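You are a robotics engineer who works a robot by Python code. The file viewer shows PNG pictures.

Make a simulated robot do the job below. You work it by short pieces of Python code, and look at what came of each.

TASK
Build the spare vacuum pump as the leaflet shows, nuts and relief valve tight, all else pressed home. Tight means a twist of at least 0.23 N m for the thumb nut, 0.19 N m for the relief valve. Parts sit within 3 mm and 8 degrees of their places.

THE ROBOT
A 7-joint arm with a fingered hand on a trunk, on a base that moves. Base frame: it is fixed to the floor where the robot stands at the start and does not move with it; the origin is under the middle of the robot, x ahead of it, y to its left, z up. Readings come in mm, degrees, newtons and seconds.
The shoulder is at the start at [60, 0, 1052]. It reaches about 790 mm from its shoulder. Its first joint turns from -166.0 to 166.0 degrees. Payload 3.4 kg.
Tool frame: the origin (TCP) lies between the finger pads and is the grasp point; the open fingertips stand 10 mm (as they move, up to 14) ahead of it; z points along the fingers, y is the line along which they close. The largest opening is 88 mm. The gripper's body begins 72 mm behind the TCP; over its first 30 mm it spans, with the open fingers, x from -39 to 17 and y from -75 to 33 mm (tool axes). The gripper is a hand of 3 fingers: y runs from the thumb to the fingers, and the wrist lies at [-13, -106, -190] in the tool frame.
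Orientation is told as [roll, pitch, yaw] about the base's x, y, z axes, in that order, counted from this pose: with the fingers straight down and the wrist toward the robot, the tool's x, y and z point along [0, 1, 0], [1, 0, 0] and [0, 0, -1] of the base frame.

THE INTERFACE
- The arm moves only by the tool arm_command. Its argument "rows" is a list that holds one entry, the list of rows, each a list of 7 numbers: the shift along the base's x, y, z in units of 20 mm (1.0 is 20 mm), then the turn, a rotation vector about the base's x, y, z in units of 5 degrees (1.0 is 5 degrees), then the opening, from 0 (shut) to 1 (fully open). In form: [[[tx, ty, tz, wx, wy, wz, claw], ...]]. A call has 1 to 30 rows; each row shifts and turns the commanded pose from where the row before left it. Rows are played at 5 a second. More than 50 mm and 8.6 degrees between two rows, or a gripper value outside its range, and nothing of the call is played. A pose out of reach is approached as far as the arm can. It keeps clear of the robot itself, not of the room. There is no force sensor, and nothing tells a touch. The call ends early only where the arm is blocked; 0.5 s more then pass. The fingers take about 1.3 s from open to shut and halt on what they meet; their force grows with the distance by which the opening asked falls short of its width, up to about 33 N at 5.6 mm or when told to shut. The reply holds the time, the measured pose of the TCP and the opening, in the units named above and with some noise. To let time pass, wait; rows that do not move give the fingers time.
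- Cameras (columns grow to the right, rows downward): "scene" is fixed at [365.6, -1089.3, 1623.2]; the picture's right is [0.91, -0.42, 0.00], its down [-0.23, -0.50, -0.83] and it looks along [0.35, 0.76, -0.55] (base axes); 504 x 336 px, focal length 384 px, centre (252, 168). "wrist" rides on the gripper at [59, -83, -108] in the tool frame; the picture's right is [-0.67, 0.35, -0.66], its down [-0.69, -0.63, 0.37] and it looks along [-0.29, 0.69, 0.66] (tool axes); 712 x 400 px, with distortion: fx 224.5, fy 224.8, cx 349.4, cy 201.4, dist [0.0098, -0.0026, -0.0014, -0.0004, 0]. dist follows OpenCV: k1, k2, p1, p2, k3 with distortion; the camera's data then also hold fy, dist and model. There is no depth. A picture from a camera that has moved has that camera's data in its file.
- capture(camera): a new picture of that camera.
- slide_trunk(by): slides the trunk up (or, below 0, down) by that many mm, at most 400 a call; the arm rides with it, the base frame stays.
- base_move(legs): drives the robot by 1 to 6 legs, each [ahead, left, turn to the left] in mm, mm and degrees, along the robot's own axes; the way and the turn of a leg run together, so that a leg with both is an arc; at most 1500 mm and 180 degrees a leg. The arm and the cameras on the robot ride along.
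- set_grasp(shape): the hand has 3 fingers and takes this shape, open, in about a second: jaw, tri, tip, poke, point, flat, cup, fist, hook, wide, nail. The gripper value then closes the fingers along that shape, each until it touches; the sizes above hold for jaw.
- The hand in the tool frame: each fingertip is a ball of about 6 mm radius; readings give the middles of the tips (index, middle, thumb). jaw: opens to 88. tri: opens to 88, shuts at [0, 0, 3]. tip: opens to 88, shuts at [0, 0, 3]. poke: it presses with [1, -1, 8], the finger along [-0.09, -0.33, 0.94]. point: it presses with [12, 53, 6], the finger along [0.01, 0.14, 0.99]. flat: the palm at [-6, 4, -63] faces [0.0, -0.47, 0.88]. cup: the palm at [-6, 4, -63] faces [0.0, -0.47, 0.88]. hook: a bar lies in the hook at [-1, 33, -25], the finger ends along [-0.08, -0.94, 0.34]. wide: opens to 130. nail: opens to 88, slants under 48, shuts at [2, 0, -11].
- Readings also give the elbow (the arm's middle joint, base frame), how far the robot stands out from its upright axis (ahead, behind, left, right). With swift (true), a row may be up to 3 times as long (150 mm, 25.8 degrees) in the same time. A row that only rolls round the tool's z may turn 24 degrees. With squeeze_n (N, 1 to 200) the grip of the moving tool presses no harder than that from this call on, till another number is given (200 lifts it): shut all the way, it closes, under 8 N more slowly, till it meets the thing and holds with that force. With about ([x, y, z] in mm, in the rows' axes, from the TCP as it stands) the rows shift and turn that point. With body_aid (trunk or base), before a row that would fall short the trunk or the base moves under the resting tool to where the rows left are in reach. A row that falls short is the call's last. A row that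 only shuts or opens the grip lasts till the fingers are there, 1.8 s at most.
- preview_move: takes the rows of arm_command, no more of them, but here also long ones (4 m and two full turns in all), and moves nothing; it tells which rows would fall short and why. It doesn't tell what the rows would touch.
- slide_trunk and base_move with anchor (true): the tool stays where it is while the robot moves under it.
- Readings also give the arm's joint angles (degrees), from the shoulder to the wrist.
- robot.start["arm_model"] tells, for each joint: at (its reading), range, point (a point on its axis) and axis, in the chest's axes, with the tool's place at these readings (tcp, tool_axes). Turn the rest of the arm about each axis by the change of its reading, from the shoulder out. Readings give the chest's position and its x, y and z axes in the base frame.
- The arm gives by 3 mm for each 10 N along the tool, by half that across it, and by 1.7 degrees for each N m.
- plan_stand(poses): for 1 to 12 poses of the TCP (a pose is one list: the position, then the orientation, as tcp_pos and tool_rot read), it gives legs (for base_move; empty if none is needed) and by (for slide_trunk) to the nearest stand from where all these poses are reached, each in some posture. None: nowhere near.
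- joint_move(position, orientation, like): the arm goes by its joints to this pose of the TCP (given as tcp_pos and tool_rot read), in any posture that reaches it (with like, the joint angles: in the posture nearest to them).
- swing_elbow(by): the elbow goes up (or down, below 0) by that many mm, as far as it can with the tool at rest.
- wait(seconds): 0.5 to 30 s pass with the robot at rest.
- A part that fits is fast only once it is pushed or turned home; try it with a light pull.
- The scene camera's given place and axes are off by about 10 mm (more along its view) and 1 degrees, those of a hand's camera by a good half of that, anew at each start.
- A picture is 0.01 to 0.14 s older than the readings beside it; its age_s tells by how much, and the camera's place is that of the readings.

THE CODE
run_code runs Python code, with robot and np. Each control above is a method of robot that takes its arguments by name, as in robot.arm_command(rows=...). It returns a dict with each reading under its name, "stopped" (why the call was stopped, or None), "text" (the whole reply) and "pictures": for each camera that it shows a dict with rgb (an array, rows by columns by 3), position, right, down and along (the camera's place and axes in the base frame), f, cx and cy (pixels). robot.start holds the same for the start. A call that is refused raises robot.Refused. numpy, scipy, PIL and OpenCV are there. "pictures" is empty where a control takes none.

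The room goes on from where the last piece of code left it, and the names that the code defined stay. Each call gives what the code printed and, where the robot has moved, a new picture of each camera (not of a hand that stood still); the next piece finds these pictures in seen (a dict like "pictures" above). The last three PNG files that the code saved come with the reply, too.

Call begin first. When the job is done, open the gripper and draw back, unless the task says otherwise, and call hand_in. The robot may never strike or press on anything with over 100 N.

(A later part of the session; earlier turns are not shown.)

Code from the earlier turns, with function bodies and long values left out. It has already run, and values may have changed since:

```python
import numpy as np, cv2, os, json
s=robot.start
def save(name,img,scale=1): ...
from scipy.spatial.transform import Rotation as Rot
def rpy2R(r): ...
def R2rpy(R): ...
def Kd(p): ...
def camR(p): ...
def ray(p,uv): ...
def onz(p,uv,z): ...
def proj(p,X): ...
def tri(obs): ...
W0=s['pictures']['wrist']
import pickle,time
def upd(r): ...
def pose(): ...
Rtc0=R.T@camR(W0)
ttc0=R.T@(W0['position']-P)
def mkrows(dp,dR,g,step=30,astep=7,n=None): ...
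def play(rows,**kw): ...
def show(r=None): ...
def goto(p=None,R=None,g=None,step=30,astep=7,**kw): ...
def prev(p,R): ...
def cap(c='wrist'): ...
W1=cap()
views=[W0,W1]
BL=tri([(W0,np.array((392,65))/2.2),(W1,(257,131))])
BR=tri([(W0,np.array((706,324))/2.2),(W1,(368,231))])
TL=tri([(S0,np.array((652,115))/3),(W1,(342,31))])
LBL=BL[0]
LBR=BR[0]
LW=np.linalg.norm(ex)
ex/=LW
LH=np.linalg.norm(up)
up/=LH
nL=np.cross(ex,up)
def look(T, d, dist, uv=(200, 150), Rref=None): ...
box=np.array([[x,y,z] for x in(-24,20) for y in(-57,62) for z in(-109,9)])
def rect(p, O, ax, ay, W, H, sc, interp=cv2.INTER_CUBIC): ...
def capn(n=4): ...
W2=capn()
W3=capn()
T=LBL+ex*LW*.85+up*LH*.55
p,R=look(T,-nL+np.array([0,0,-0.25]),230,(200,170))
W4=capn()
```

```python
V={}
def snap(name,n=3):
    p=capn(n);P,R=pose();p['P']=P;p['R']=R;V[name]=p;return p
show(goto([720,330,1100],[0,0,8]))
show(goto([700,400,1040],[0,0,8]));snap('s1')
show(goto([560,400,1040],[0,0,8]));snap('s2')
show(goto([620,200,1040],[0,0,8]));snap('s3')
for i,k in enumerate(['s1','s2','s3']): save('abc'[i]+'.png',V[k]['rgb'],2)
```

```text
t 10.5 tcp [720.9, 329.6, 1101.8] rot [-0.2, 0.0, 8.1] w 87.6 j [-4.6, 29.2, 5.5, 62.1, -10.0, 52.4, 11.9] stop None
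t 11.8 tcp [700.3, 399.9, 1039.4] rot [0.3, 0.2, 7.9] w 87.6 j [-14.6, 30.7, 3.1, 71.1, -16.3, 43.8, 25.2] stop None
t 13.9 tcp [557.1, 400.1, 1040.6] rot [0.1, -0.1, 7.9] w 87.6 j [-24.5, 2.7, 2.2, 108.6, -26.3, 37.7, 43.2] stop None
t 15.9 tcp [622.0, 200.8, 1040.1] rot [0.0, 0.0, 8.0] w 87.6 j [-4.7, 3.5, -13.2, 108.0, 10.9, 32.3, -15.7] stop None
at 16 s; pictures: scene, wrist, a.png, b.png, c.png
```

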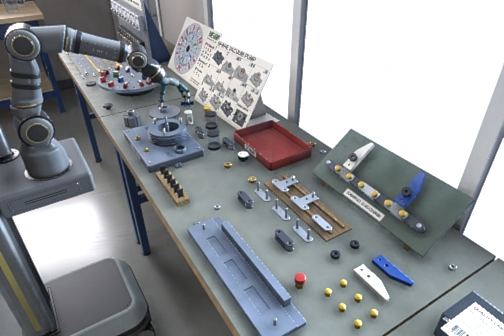

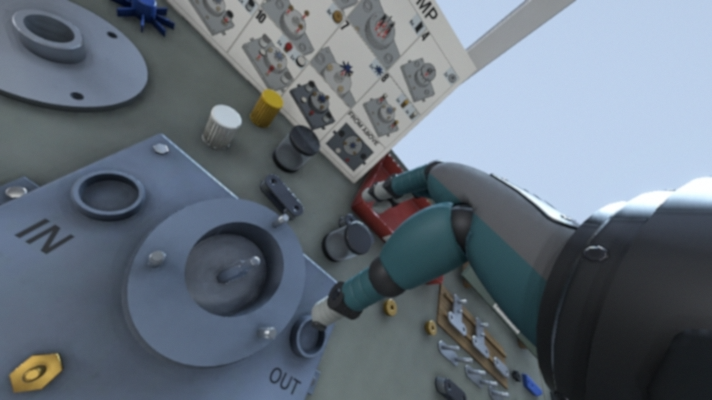

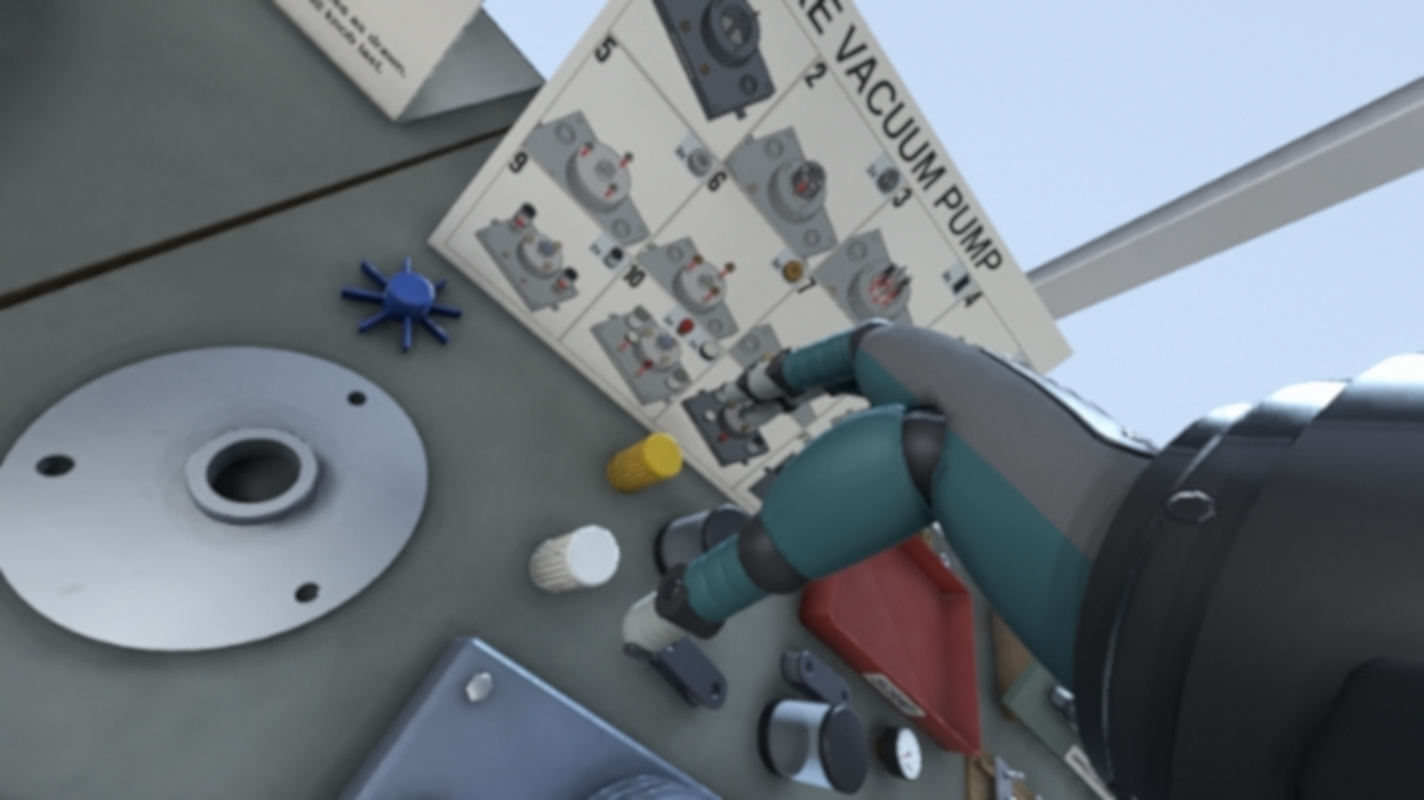

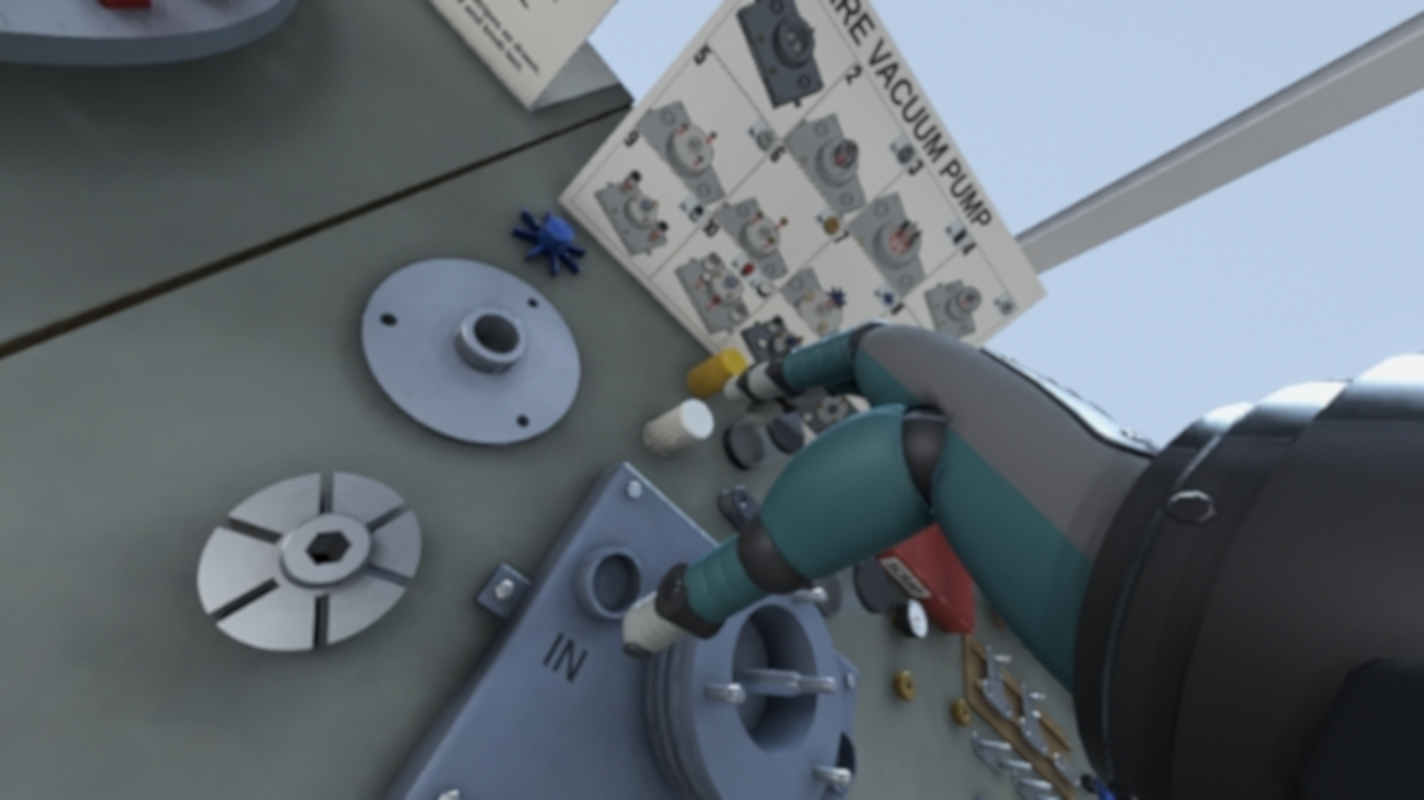

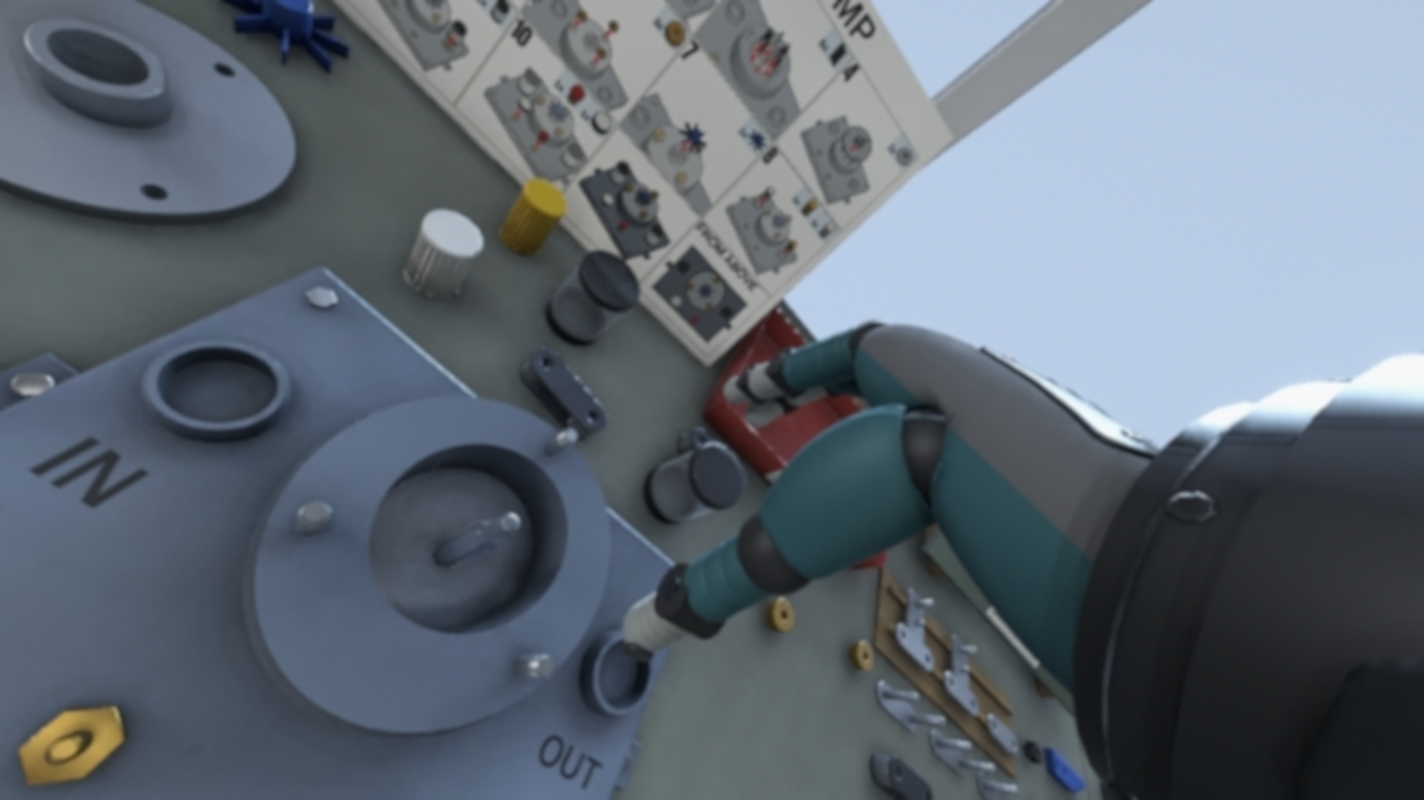

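```python
seq=[('c1',[620,250,1050],[0,0,50]),('c2',[590,250,1050],[0,0,80]),('c3',[600,200,1070],[15,15,30]),('c4',[620,180,1040],[0,0,-30]),('c5',[620,200,1050],[0,0,-60]),('c6',[640,130,1040],[-15,10,0]),('c7',[600,-20,1020],[0,0,8]),('c8',[560,-130,1000],[0,0,-10]),('c9',[780,-80,1000],[0,0,-10])]
for n,p,r in seq:
    t=prev(p,r)
    if 'every row' not in t: print(n,t[:200]);continue
    show(goto(p,r));snap(n)
def sheet(keys,cols=2,sc=1):
    ims=[V[k]['rgb'] for k in keys if k in V]
    while len(ims)%cols: ims.append(ims[0]*0)
    return np.vstack([np.hstack(ims[i:i+cols]) for i in range(0,len(ims),cols)])
save('a.png',sheet(['c1','c2','c3','c4','c5','c6']))
save('b.png',sheet(['c7','c8','c9'],1),1.6)
```

```text
t 17.7 tcp [620.7, 249.7, 1050.0] rot [-0.1, 0.0, 50.0] w 87.6 j [3.2, 12.3, -7.7, 95.2, 38.0, 54.3, -70.3] stop None
t 19.2 tcp [589.3, 250.3, 1048.9] rot [-0.3, 0.0, 79.9] w 87.6 j [8.4, 17.0, -4.6, 89.0, 39.9, 74.2, -96.2] stop None
t 21.4 tcp [600.6, 200.0, 1069.0] rot [15.3, 15.0, 30.0] w 87.6 j [4.8, 17.3, -13.6, 83.1, 29.5, 72.2, -39.9] stop None
t 23.7 tcp [619.7, 180.1, 1042.1] rot [-0.2, 0.1, -29.7] w 87.6 j [-16.0, 5.0, -17.2, 105.9, -29.9, 42.7, 54.2] stop None
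t 25.2 tcp [622.6, 200.7, 1049.4] rot [0.2, -0.2, -60.1] w 87.6 j [-22.3, 15.1, -16.9, 92.2, -34.4, 66.3, 86.7] stop None
t 27.8 tcp [636.9, 130.9, 1041.1] rot [-15.3, 10.0, -0.1] w 87.6 j [-0.6, 13.0, -11.0, 93.8, -12.6, 45.9, -1.2] stop None
t 30.2 tcp [599.8, -21.8, 1017.4] rot [0.1, 0.3, 8.2] w 87.6 j [33.5, 15.2, -9.8, 97.4, 38.5, 45.6, -64.8] stop None
t 31.6 tcp [560.8, -131.1, 1002.1] rot [0.2, -0.1, -10.1] w 87.6 j [41.3, 19.8, -15.6, 94.9, 41.5, 42.1, -62.3] stop None
c9 would fall short: row 6 (row 6: the arm is stretched; short by 8.0 mm and 0.0 degrees; the last pose is in reach with the trunk moved by 50.0 mm; with body_aid the robot looks for a place from which t
at 32 s; pictures: scene, wrist, a.png, b.png
```

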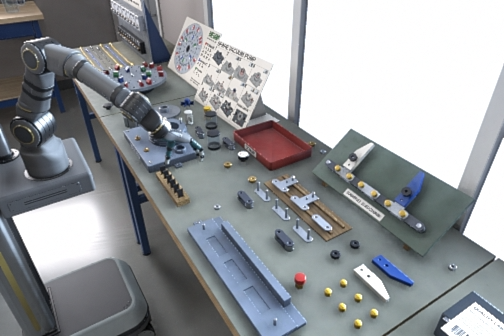

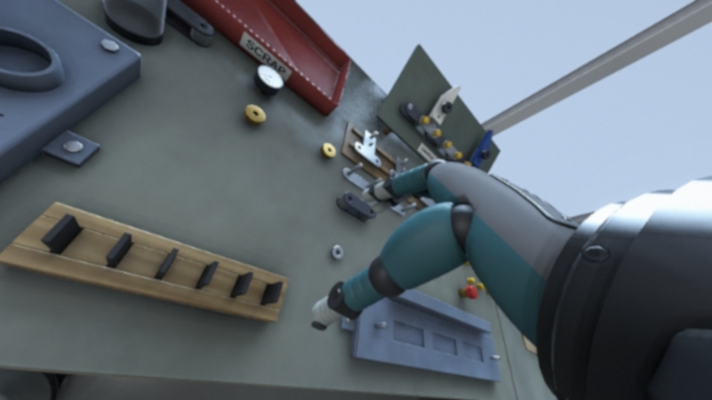

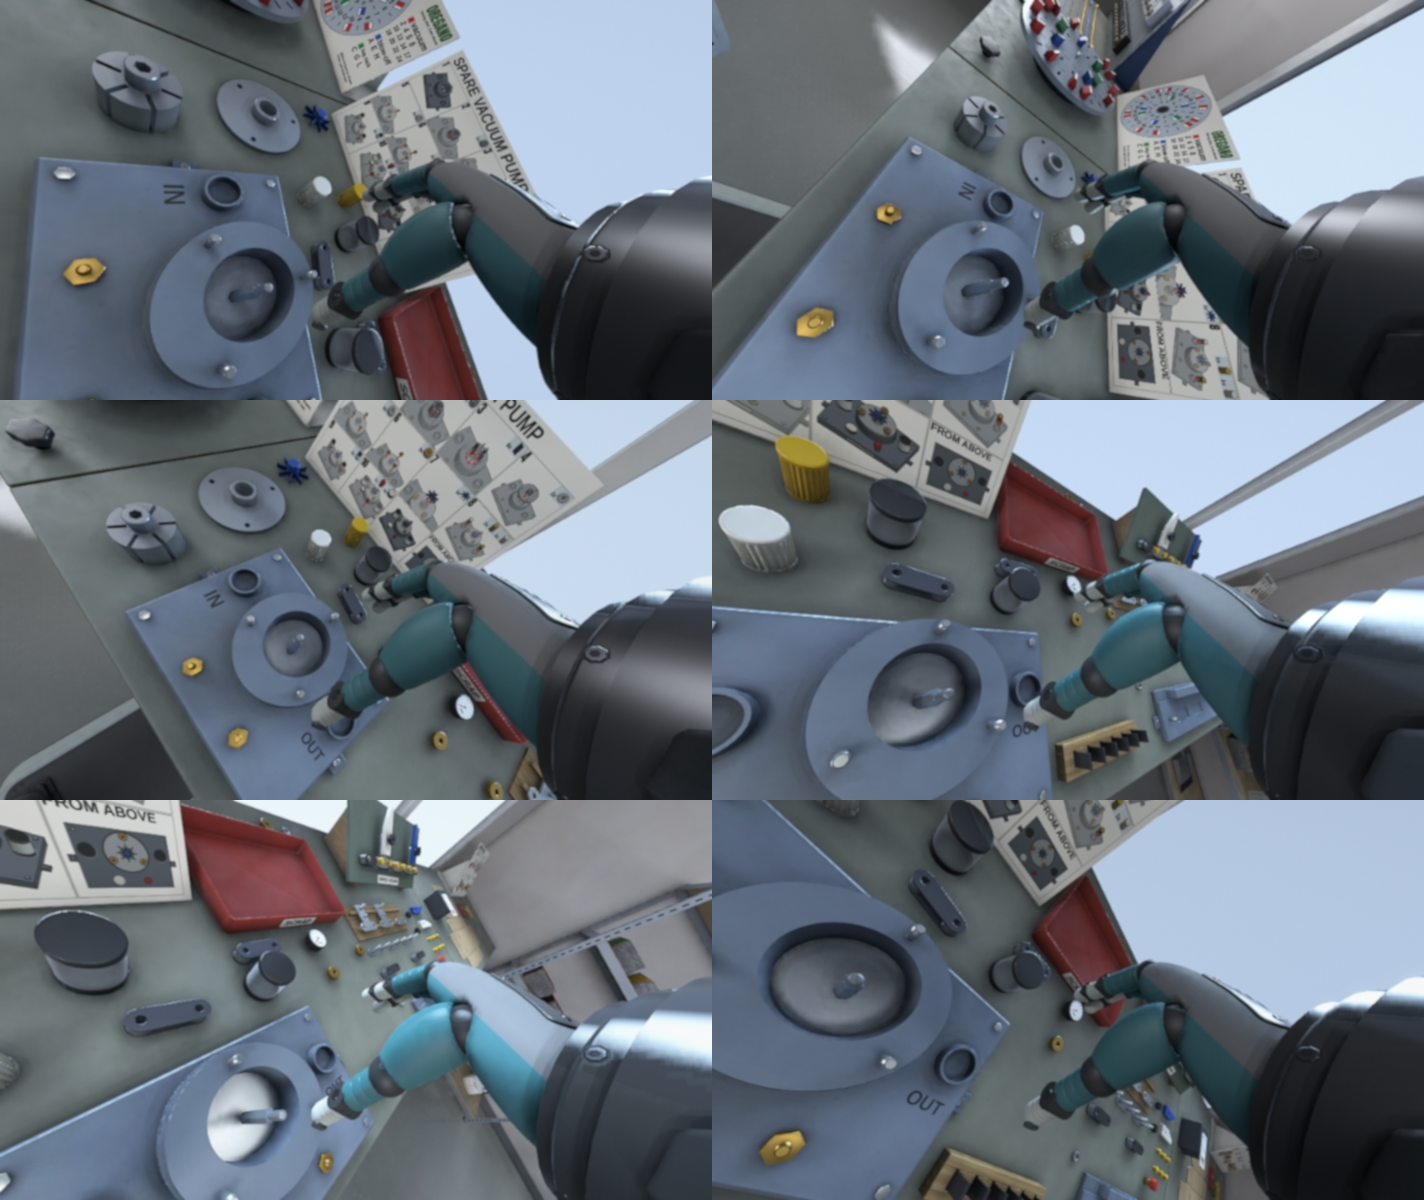

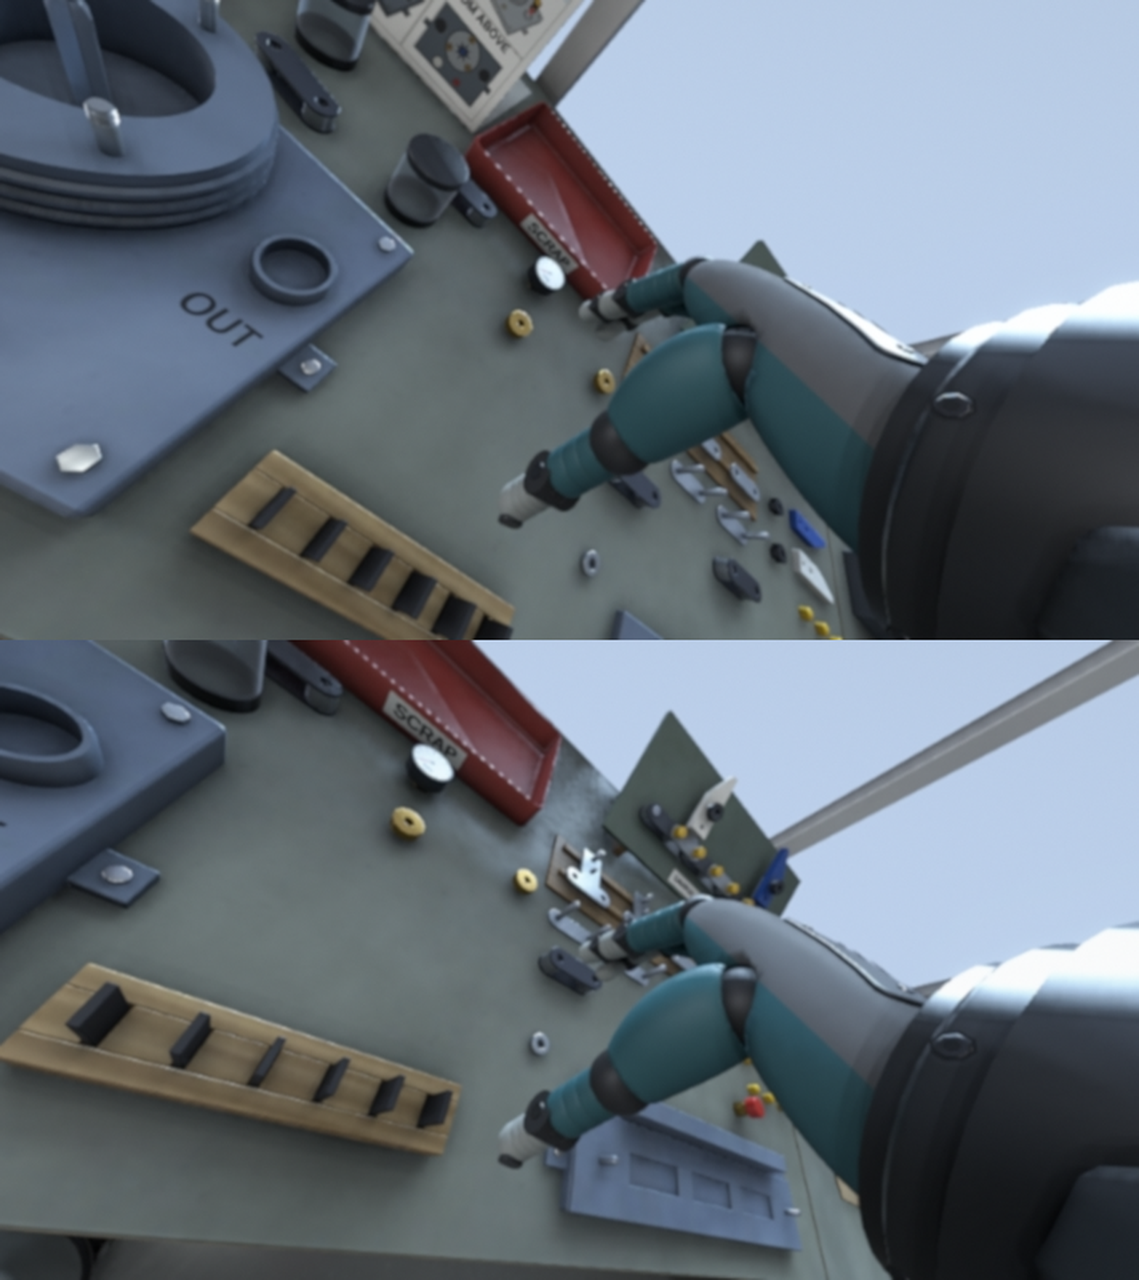

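```python
from scipy.optimize import least_squares
for i,w in enumerate([W0,W1,W2,W3,W4]): V['w%d'%i]=w
# nominal tool->camera from all views with P,R
Ts=np.array([v['R'].T@(v['position']-v['P']) for v in V.values() if 'P' in v]);print(Ts.mean(0),Ts.std(0))
Rs=Rot.from_matrix([v['R'].T@camR(v) for v in V.values() if 'P' in v]);Rtc0=Rs.mean().as_matrix();ttc0=Ts.mean(0)
print((Rs*Rs.mean().inv()).as_rotvec(degrees=True).std(0),Rtc0)
hand=np.zeros((400,712),np.uint8)
cv2.fillPoly(hand,[np.array([(305,335),(305,300),(365,255),(385,222),(355,208),(358,185),(430,152),(500,168),(575,212),(712,165),(712,400),(535,400),(528,340),(470,275),(400,305),(360,325)])],1)
CAL=np.zeros(6)
def cal(p,c=None,d=None):
    c=CAL if c is None else c
    q=dict(p);C=Rot.from_matrix(camR(p)).as_matrix()
    pos=p['position']+C@c[:3];C=C@Rot.from_rotvec(c[3:6],degrees=True).as_matrix()
    if d is not None:
        pos=pos+d[:3];C=Rot.from_rotvec(d[3:],degrees=True).as_matrix()@C
    q['position']=pos;q['right'],q['down'],q['along']=C.T
    return q
# rough plate height
for n,o in [('boltIN',[('s1',(240,343)),('s3',(161,149)),('c1',(271,183)),('c3',(277,156))]),('boltOUTfront',[('c7',(49,286)),('w0',(279,278))])]:
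    print(n,tri([(V[k],uv) for k,uv in o]))
def top(p,c,W,sc,z=None):
    c=np.array(c,float)
    return rect(p,c+np.array([W/2,W/2,0]),[0,-1,0],[-1,0,0],W,W,sc)
save('a.png',np.hstack([top(V['c3'],[620,230,886],500,1.6),top(V['w0'],[620,230,886],500,1.6)]))
```

```text
[  58.81  -82.55 -109.12] [0.84 0.7  0.73]
[0.08 0.05 0.08] [[-0.67 -0.69 -0.29]
 [ 0.35 -0.63  0.69]
 [-0.66  0.37  0.66]]
boltIN (array([645.55, 369.01, 891.47]), [2.2, 5.6, 4.1, 2.1])
boltOUTfront (array([504.3 ,  75.25, 885.17]), [2.4, 2.4])
at 32 s; pictures: a.png
```

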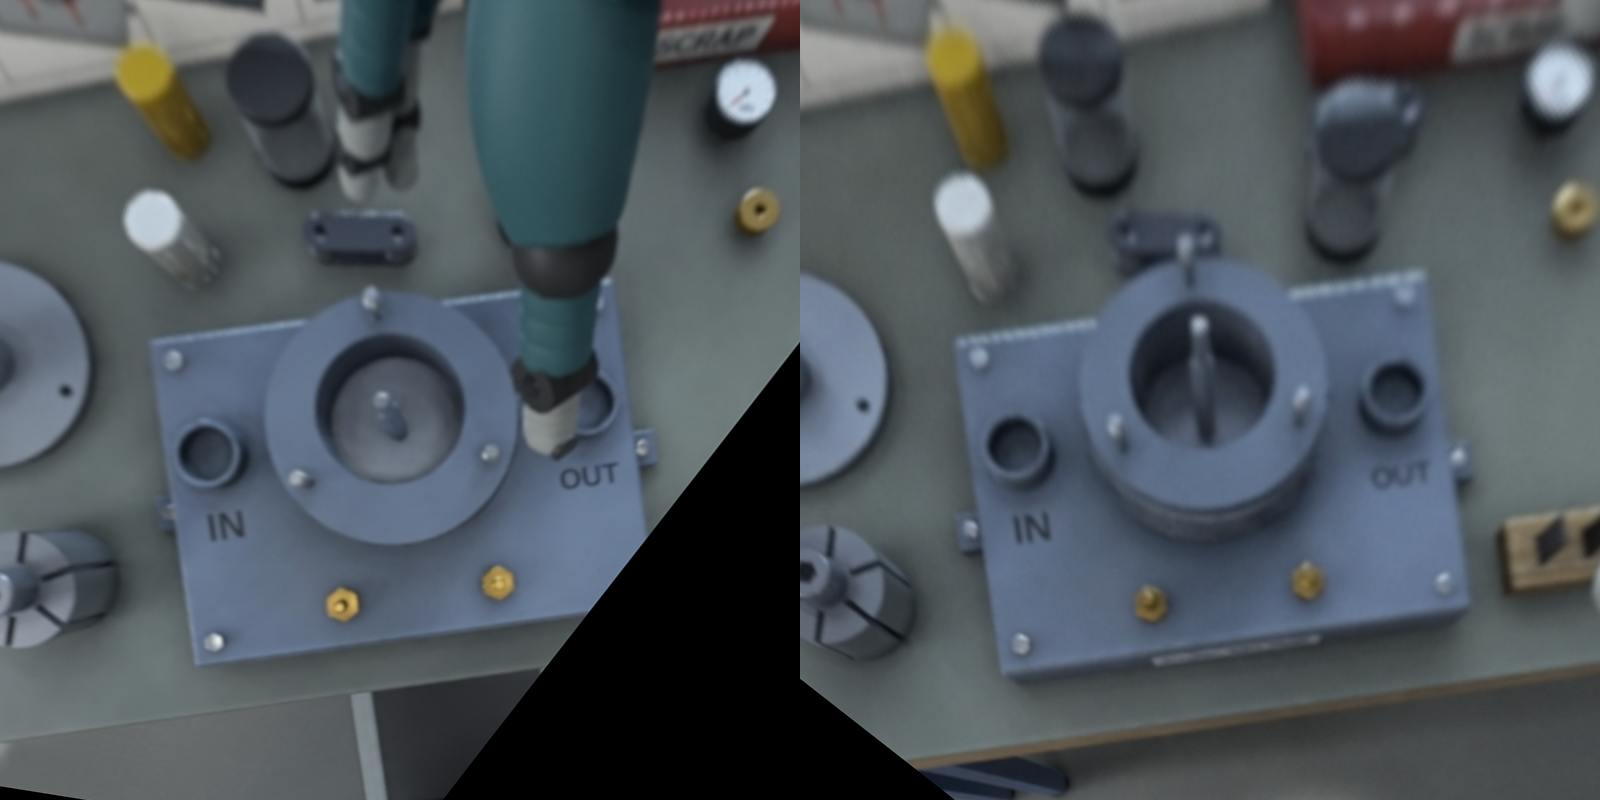

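```python
def gray(a): return a.astype(np.float32).mean(2)
def patch(p,X,ax,ay,W,sc):
    O=np.array(X)-(np.array(ax)+np.array(ay))*(W/2-0.5/sc)
    q=dict(p);q['rgb']=np.dstack([p['rgb'].astype(np.float32),(1-hand).astype(np.float32)])
    im=rect(q,O,ax,ay,W,W,sc,cv2.INTER_LINEAR)
    return im[...,:3],im[...,3]
def subpk(r):
    y,x=np.unravel_index(np.argmax(r),r.shape)
    if not(0<y<r.shape[0]-1 and 0<x<r.shape[1]-1): return None
    dx=.5*(r[y,x-1]-r[y,x+1])/(r[y,x-1]-2*r[y,x]+r[y,x+1]);dy=.5*(r[y-1,x]-r[y+1,x])/(r[y-1,x]-2*r[y,x]+r[y+1,x])
    return x+dx,y+dy,r[y,x]
feats=[]
Z=([0,-1,0],[-1,0,0])
def tp(u,v,z=886): return np.array([620+250-v/1.6,230+250-u/1.6,z])
for (u,v),dz,W in [((225,525),0,36),((588,476),0,44),((174,359),3,22),((214,641),3,22),((343,604),6,30),((498,581),6,30),((65,390),-22,20),((758,209),-15,36),((210,452),8,52)]:
    X=onz(V['c3'],proj(V['c3'],tp(u,v)),886+dz);feats.append([X,*Z,W,'c3'])
feats.append([onz(V['c7'],(49,286),889),*Z,22,'c7']);feats.append([onz(V['c7'],(242,152),889),*Z,22,'c7'])
feats.append([onz(V['s1'],(27,233),864),*Z,20,'s1']);feats.append([onz(V['s1'],(178,199),864),*Z,20,'s1'])
feats.append([onz(V['s2'],(164,274),912),*Z,30,'s2'])
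for a in np.linspace(.08,.92,8):
    for b in np.linspace(.1,.88,6):
        X=LBL+ex*LW*a+up*LH*b
        feats.append([X,ex,-up,50,'w3' if a<.4 else 'w2'])
keys=[k for k in V if k not in('w0',)]
D={k:np.zeros(6) for k in keys}
def match(srch):
    obs=[]
    for i,(X,ax,ay,W,ref) in enumerate(feats):
        pr=cal(V[ref],d=D[ref]);t,m=patch(pr,X,ax,ay,W,2)
        if m.min()<.99 or gray(t).std()<6: continue
        o=[(i,ref,proj(pr,X))]
        for k in keys:
            if k==ref:continue
            p=cal(V[k],d=D[k]);vv=X-p['position'];dist=np.linalg.norm(vv)
            if abs(vv@np.cross(ax,ay))/dist<.45 or dist>520: continue
            im,m=patch(p,X,ax,ay,W+2*srch,2)
            if m[srch:-srch,srch:-srch].min()<.99:continue
            r=cv2.matchTemplate(im,cv2.GaussianBlur(t,(0,0),1),cv2.TM_CCOEFF_NORMED);pk=subpk(r)
            if pk is None or pk[2]<.8:continue
            o.append((i,k,proj(p,X+np.array(ax)*(pk[0]/2-srch)+np.array(ay)*(pk[1]/2-srch))))
        if len(o)>=3:obs+=o
    return obs
def ba(obs):
    global CAL
    ids=sorted({o[0] for o in obs});ix={i:j for j,i in enumerate(ids)}
    byk={k:([ix[o[0]] for o in obs if o[1]==k],np.array([o[2] for o in obs if o[1]==k])) for k in keys}
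    def res(x):
        c=x[:6];d=x[6:6+6*len(keys)].reshape(-1,6);X=x[6+6*len(keys):].reshape(-1,3);r=[]
        for j,k in enumerate(keys):
            I,uv=byk[k]
            if len(I):r.append(((np.atleast_2d(proj(cal(V[k],c,d[j]),X[I]))-uv)/0.4).ravel())
        r.append((d/np.array([.5,.5,.5,.1,.1,.1])).ravel());r.append(c/np.array([6,6,6,.7,.7,.7]))
        return np.concatenate(r)
    x0=np.r_[CAL,np.ravel([D[k] for k in keys]),np.ravel([feats[i][0] for i in ids])]
    o=least_squares(res,x0,loss='soft_l1',max_nfev=25)
    x=o.x;CAL=x[:6].copy()
    for j,k in enumerate(keys):D[k]=x[6+6*j:12+6*j].copy()
    for i in ids:feats[i][0]=x[6+6*len(keys):].reshape(-1,3)[ix[i]].copy()
    cov=np.linalg.pinv(o.jac.T@o.jac)
    print(len(obs),'rms px',np.sqrt(np.mean(o.fun[:2*len(obs)]**2))*.4,'CAL',CAL,'sd',np.sqrt(np.diag(cov))[:6])
t0=time.time()
for sr in(14,6,4):
    obs=match(sr);ba(obs)
print(time.time()-t0)
for k in keys:print(k,D[k],sum(o[1]==k for o in obs))
for i in range(14):print(i,feats[i][0],sum(o[0]==i for o in obs))
```

```text
183 rms px 0.14202598241586722 CAL [-1.92 -1.47 -5.23 -0.62 -0.03  0.58] sd [1.52 1.35 2.12 0.11 0.15 0.11]
211 rms px 0.07680980289016726 CAL [ -3.09  -3.64 -11.27  -0.71  -0.36   0.29] sd [1.08 0.76 0.93 0.08 0.1  0.08]
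220 rms px 0.08458905741624967 CAL [ -3.3   -3.61 -11.48  -0.72  -0.38   0.29] sd [1.09 0.73 0.91 0.08 0.09 0.08]
75.19126725196838
s1 [-0.08 -0.01  0.05  0.02  0.01 -0.04] 25
s2 [ 0.16  0.07  0.09 -0.01 -0.06  0.01] 27
s3 [-0.29 -0.22 -0.08 -0.02  0.09  0.04] 21
c1 [-0.45 -0.2   0.05 -0.02  0.08 -0.11] 15
c2 [ 0.01  0.21  0.15  0.05 -0.02  0.04] 13
c3 [ 0.14 -0.28 -0.4  -0.11  0.01 -0.01] 29
c4 [-0.08 -0.13  0.   -0.03  0.02 -0.02] 4
c5 [ 0.21  0.19  0.1   0.03 -0.06  0.05] 2
c6 [-0.17 -0.08 -0.04 -0.01  0.03 -0.03] 5
c7 [ 0.19  0.11  0.19  0.03 -0.07  0.01] 3
c8 [-0.09 -0.08 -0.13 -0.03  0.03 -0.  ] 1
w1 [ 0.37 -0.03 -0.12 -0.   -0.09 -0.04] 7
w2 [-0.97  0.05 -0.02 -0.03  0.05  0.03] 25
w3 [ 0.37 -0.02  0.2  -0.03 -0.08  0.04] 20
w4 [ 0.2   0.56 -0.08  0.1   0.01  0.02] 23
0 [531.93 343.36 885.95] 4
1 [572.53 112.49 886.  ] 0
2 [637.81 373.16 888.14] 6
3 [457.49 351.1  887.24] 4
4 [481.47 267.09 891.17] 3
5 [501.6  171.32 887.59] 3
6 [624.04 460.87 862.83] 7
7 [743.98 -13.35 866.56] 3
8 [576.79 346.03 900.1 ] 5
9 [502.57  72.91 889.  ] 0
10 [673.51 105.92 887.83] 4
11 [606.5  553.15 862.7 ] 6
12 [699.2  526.86 862.83] 5
13 [493.5  467.25 917.64] 5
at 32 s; pictures: none, as the robot has not moved
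```

```python
def proj(p,X):
    X=np.array(X,float);Xc=(X-p['position'])@camR(p);K,d=Kd(p)
    x=Xc[...,0]/Xc[...,2];y=Xc[...,1]/Xc[...,2];r2=x*x+y*y;k=1+d[0]*r2+d[1]*r2*r2
    return np.stack([K[0,0]*(x*k+2*d[2]*x*y+d[3]*(r2+2*x*x))+K[0,2],K[1,1]*(y*k+d[2]*(r2+2*y*y)+2*d[3]*x*y)+K[1,2]],-1)
def C(k): return cal(V[k],d=D.get(k))
def toolcam(p):
    # the same picture with the camera given in the tool frame
    q=dict(p);q['position']=ttc0.copy();q['right'],q['down'],q['along']=Rtc0.T;return cal(q)
def circ(c,r,n=60,a0=0,a1=360,ax=(1,0,0),ay=(0,1,0)):
    t=np.radians(np.linspace(a0,a1,n));return np.array(c,float)+r*(np.outer(np.cos(t),ax)+np.outer(np.sin(t),ay))
def crop(p,c,w,sc,curves=(),pts=(),gain=1,h=None):
    h=h or w
    c=np.array(c,float);uv=proj(p,c) if len(c)==3 else c
    x0,y0=int(round(uv[0]-w/2)),int(round(uv[1]-h/2))
    M=np.array([[sc,0,-x0*sc],[0,sc,-y0*sc]],float)
    im=cv2.warpAffine(np.ascontiguousarray(p['rgb']),M,(int(w*sc),int(h*sc)),flags=cv2.INTER_CUBIC)
    if gain!=1: im=(255*(im/255.)**(1/gain)).astype(np.uint8)
    cols=[(255,0,0),(0,255,0),(255,255,0),(255,0,255),(0,255,255),(255,128,0)]
    for i,cv in enumerate(curves):
        q=((proj(p,cv)-[x0,y0])*sc*16).astype(np.int32);cv2.polylines(im,[q],False,cols[i%6],1,cv2.LINE_AA,4)
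    for i,X in enumerate(pts):
        q=(proj(p,X) if len(X)==3 else np.array(X));q=((q-[x0,y0])*sc*16).astype(int);cv2.circle(im,(int(q[0]),int(q[1])),32,cols[i%6],-1,cv2.LINE_AA,4)
    st10=10 if sc>=4 else 20
    for x in range((x0//st10+1)*st10,x0+w,st10):
        cv2.line(im,(int((x-x0)*sc),0),(int((x-x0)*sc),6),(255,255,255),1);cv2.putText(im,str(x),(int((x-x0)*sc)-10,16),0,.33,(255,255,255),1)
    for y in range((y0//st10+1)*st10,y0+h,st10):
        cv2.line(im,(0,int((y-y0)*sc)),(6,int((y-y0)*sc)),(255,255,255),1);cv2.putText(im,str(y),(8,int((y-y0)*sc)+4),0,.33,(255,255,255),1)
    return im
def grid(ims,cols):
    ims=list(ims);H=max(i.shape[0] for i in ims);W=max(i.shape[1] for i in ims)
    ims=[np.pad(i,((0,H-i.shape[0]),(0,W-i.shape[1]),(0,0))) for i in ims]
    while len(ims)%cols: ims.append(ims[0]*0)
    return np.vstack([np.hstack(ims[i:i+cols]) for i in range(0,len(ims),cols)])
def ball(p,c,r):
    c=np.array(c,float);v=c-p['position'];v/=np.linalg.norm(v);a=np.cross(v,[.3,.2,1]);a/=np.linalg.norm(a);return circ(c,r,30,ax=a,ay=np.cross(v,a))
q=toolcam(V['c6']);tips=s['fingertips']
save('a.png',crop(toolcam(V['c3']),(360,250),160,6,[ball(q,t,6) for t in tips],[[0,0,0]],h=200))
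pts={'shaft':[('s3',(255,261)),('c1',(270,288)),('c3',(292,238)),('c5',(283,315))],
'studL':[('s3',(158,258)),('c1',(213,240)),('c3',(249,225)),('c4',(128,360))],
'studR':[('s3',(271,333)),('c1',(229,372)),('c3',(300,293)),('c4',(288,325))],
'studB':[('s3',(285,218)),('c1',(313,275)),('c3',(325,203)),('c4',(234,223))]}
for n,o in pts.items():print(n,tri([(C(k),uv) for k,uv in o]))
```

```text
shaft (array([589.07, 232.62, 978.03]), [1.4, 3.0, 5.9, 2.1])
studL (array([555.66, 276.71, 946.28]), [1.7, 1.9, 3.9, 1.4])
studR (array([569.06, 179.24, 954.77]), [0.6, 0.5, 0.5, 0.6])
studB (array([632.79, 244.04, 984.41]), [3.5, 8.3, 8.8, 5.5])
at 32 s; pictures: a.png
```

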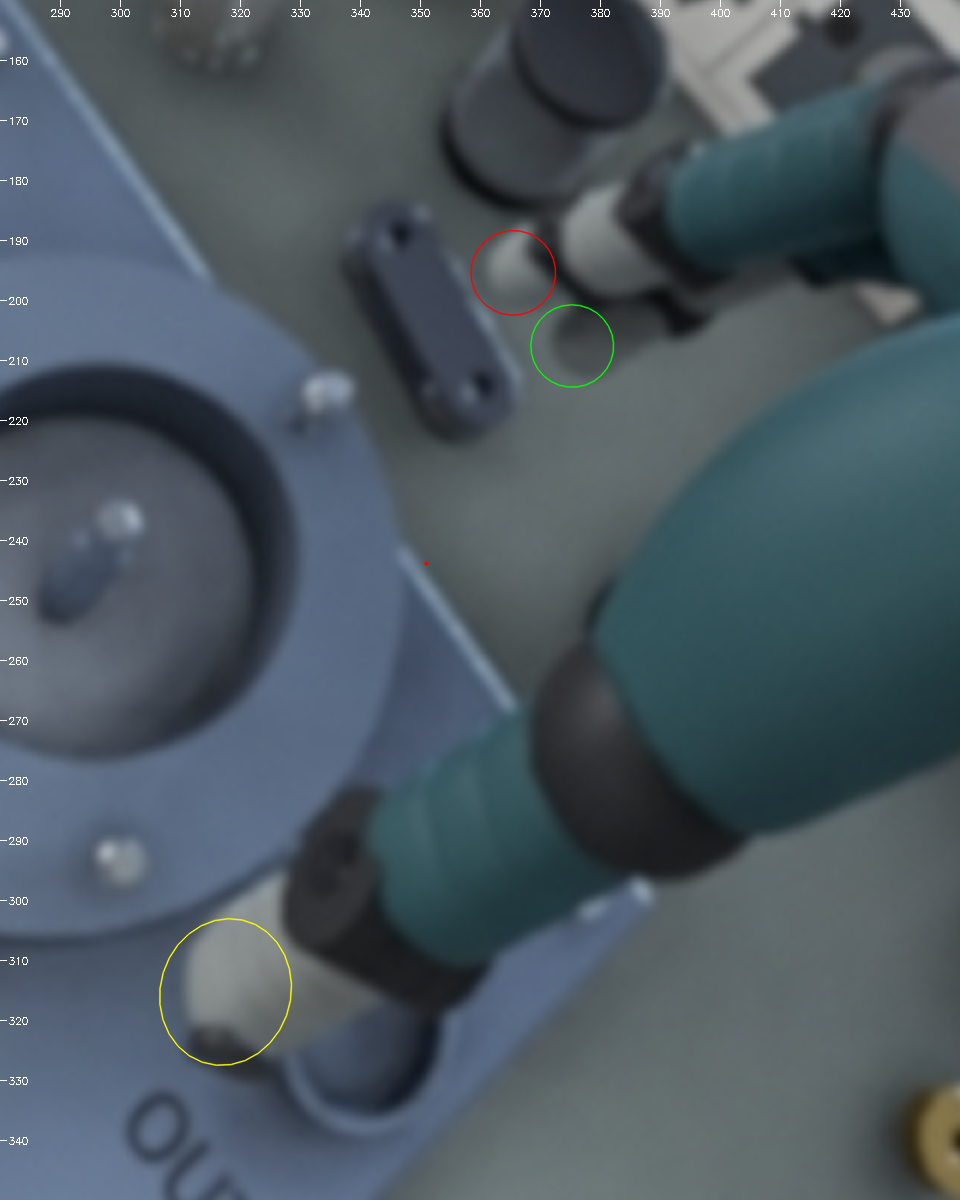

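```python
from scipy.ndimage import map_coordinates,gaussian_filter
def edges(p,X,Tn,srch,usehand=True,pol=0,thr=2):
    # X points, Tn = points moved slightly outward ; returns subpixel edge positions and image normals
    uv=proj(p,X);t=proj(p,X+Tn[1]*.1)-uv;t/=np.linalg.norm(t,axis=1)[:,None]
    n=np.c_[t[:,1],-t[:,0]];sg=np.sign(((proj(p,X+Tn[0]*.1)-uv)*n).sum(1));n*=sg[:,None]
    ss=np.arange(-srch-1,srch+1.01,.25);Q=uv[:,None]+n[:,None]*ss[None,:,None]
    im=p['rgb'].astype(np.float32)
    prof=np.stack([sum(map_coordinates(im[...,c],[Q[...,1]+o*t[:,1:2],Q[...,0]+o*t[:,0:1]],order=1,mode='nearest') for o in(-.7,0,.7))/3 for c in range(3)],-1)
    from scipy.ndimage import gaussian_filter1d
    g=gaussian_filter1d(prof,2.5,axis=1,order=1,mode='nearest')*4
    m=np.sqrt((g**2).mean(-1))
    if pol:m=m*(np.sign(g.mean(-1))==pol)
    m=m[:,4:-4];s2=ss[4:-4];j=(m*np.exp(-.5*(s2/(1.2*srch))**2)).argmax(1);ok=(j>0)&(j<len(s2)-1);j=np.clip(j,1,len(s2)-2);i=np.arange(len(X))
    for _ in range(3):
        j=np.clip(j+(m[i,j+1]>m[i,j])*1-((m[i,j-1]>m[i,j])&(m[i,j+1]<=m[i,j]))*1,1,len(s2)-2)
    a,b,c=m[i,j-1],m[i,j],m[i,j+1];d=s2[j]+.25*np.clip(.5*(a-c)/(a-2*b+c-1e-9),-1,1)
    ok&=(b>thr)&(b>=a)&(b>=c)&(uv[:,0]>4)&(uv[:,0]<707)&(uv[:,1]>4)&(uv[:,1]<395)
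    if usehand is not False:
        hm=hand if usehand is True else usehand
        ok&=hm[np.clip(uv[:,1],0,399).astype(int),np.clip(uv[:,0],0,711).astype(int)]==0
    return uv+n*d[:,None],n,ok,b
def fitcirc(ps,c,r,fix='',srch=(5,3,2),n=48,pol=0,usehand=True,arc=None,verbose=True,thr=2):
    # arc: None whole, 'far' / 'near' half as seen from each camera, or (a0,a1)
    x=np.r_[c,r].astype(float);free=[i for i,k in enumerate('xyzr') if k not in fix]
    for sr in srch:
        E=[]
        for p in ps:
            t=np.linspace(0,2*np.pi,n,endpoint=False)
            if arc in('far','near'):
                v=x[:2]-p['position'][:2];t=np.arctan2(v[1],v[0])+(np.pi if arc=='near' else 0)+np.linspace(-1.65,1.65,n)
            elif arc is not None:t=np.radians(np.linspace(*arc,n))
            U=np.c_[np.cos(t),np.sin(t),0*t];Tt=np.c_[-np.sin(t),np.cos(t),0*t]
            e,nn,ok,b=edges(p,x[:3]+x[3]*U,(U,Tt),sr,usehand,pol,thr);E.append((p,U[ok],e[ok],nn[ok]))
        def res(y):
            z=x.copy();z[free]=y
            return np.concatenate([((proj(p,z[:3]+z[3]*U)-e)*nn).sum(1) for p,U,e,nn in E if len(U)])
        o=least_squares(res,x[free],loss='cauchy',f_scale=.4);x[free]=o.x
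    if verbose:print('  circle',x,'n',len(o.fun),'med',round(float(np.median(abs(o.fun))),2))
    return x
ks=['s3','c1','c2','c3','c4','c6'];ps=[C(k) for k in ks]
bore=fitcirc(ps,[590,230,930],40,srch=(8,5,3,2))
rim=fitcirc(ps,[590,230,bore[2]],66,srch=(8,5,3,2))
sIN=fitcirc([C(k) for k in['s2','s3','c1','c2','c3']],[577,346,897],20,srch=(4,3,2))
sOUT=fitcirc([C(k) for k in['s3','c4','c5','c6','c7']],[612,112,897],20,srch=(4,3,2))
save('a.png',grid([crop(C(k),bore[:3],240,2.2,[circ(b[:3],b[3]) for b in(bore,rim,sIN,sOUT)]) for k in ks],3))
```

```text
circle [596.39 232.5  930.84  41.69] n 271 med 0.14
  circle [591.52 231.86 931.19  69.88] n 245 med 0.12
  circle [575.38 347.41 898.83  18.57] n 206 med 0.29
  circle [606.52 115.09 896.4   18.62] n 179 med 0.32
at 32 s; pictures: a.png
```

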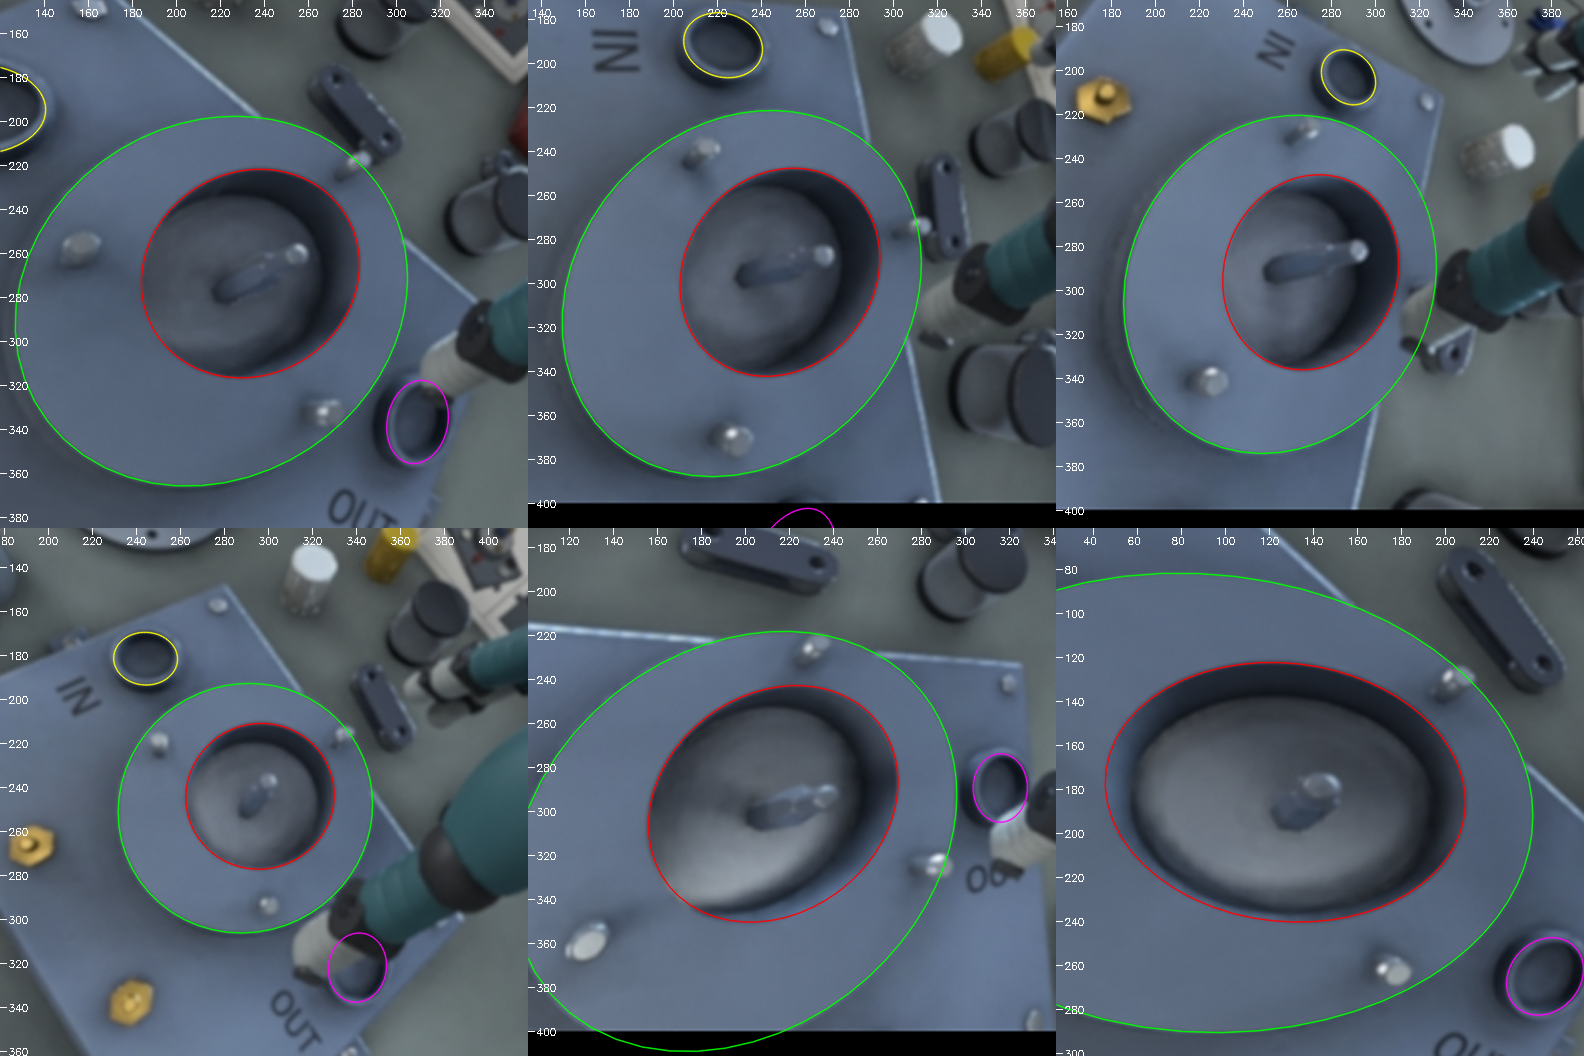

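```python
HC=np.array([591.5,231.9]);HZ=931.1
save('a.png',grid([crop(C(k),[*HC,940],80,6,[],[[*HC,z] for z in(891,931,950,975)],gain=1.3) for k in ['s3','c1','c2','c4','c6','c5']],3))
ps=[C(k) for k in['s2','c1','c2','c3','w1']]
rot_top=fitcirc(ps,[493.5,467.2,902],36,srch=(8,5,3,2),arc='far')
rot_hub=fitcirc(ps,[493.5,467.2,917],13,srch=(4,3,2))
save('b.png',grid([crop(C(k),[493,467,890],130,4,[circ(b[:3],b[3]) for b in(rot_top,rot_hub)]) for k in ['s2','c1','c2','c3']],2))
```

```text
circle [493.22 467.45 898.2   36.02] n 210 med 0.08
  circle [493.51 467.33 917.06  13.13] n 213 med 0.33
at 32 s; pictures: a.png, b.png
```

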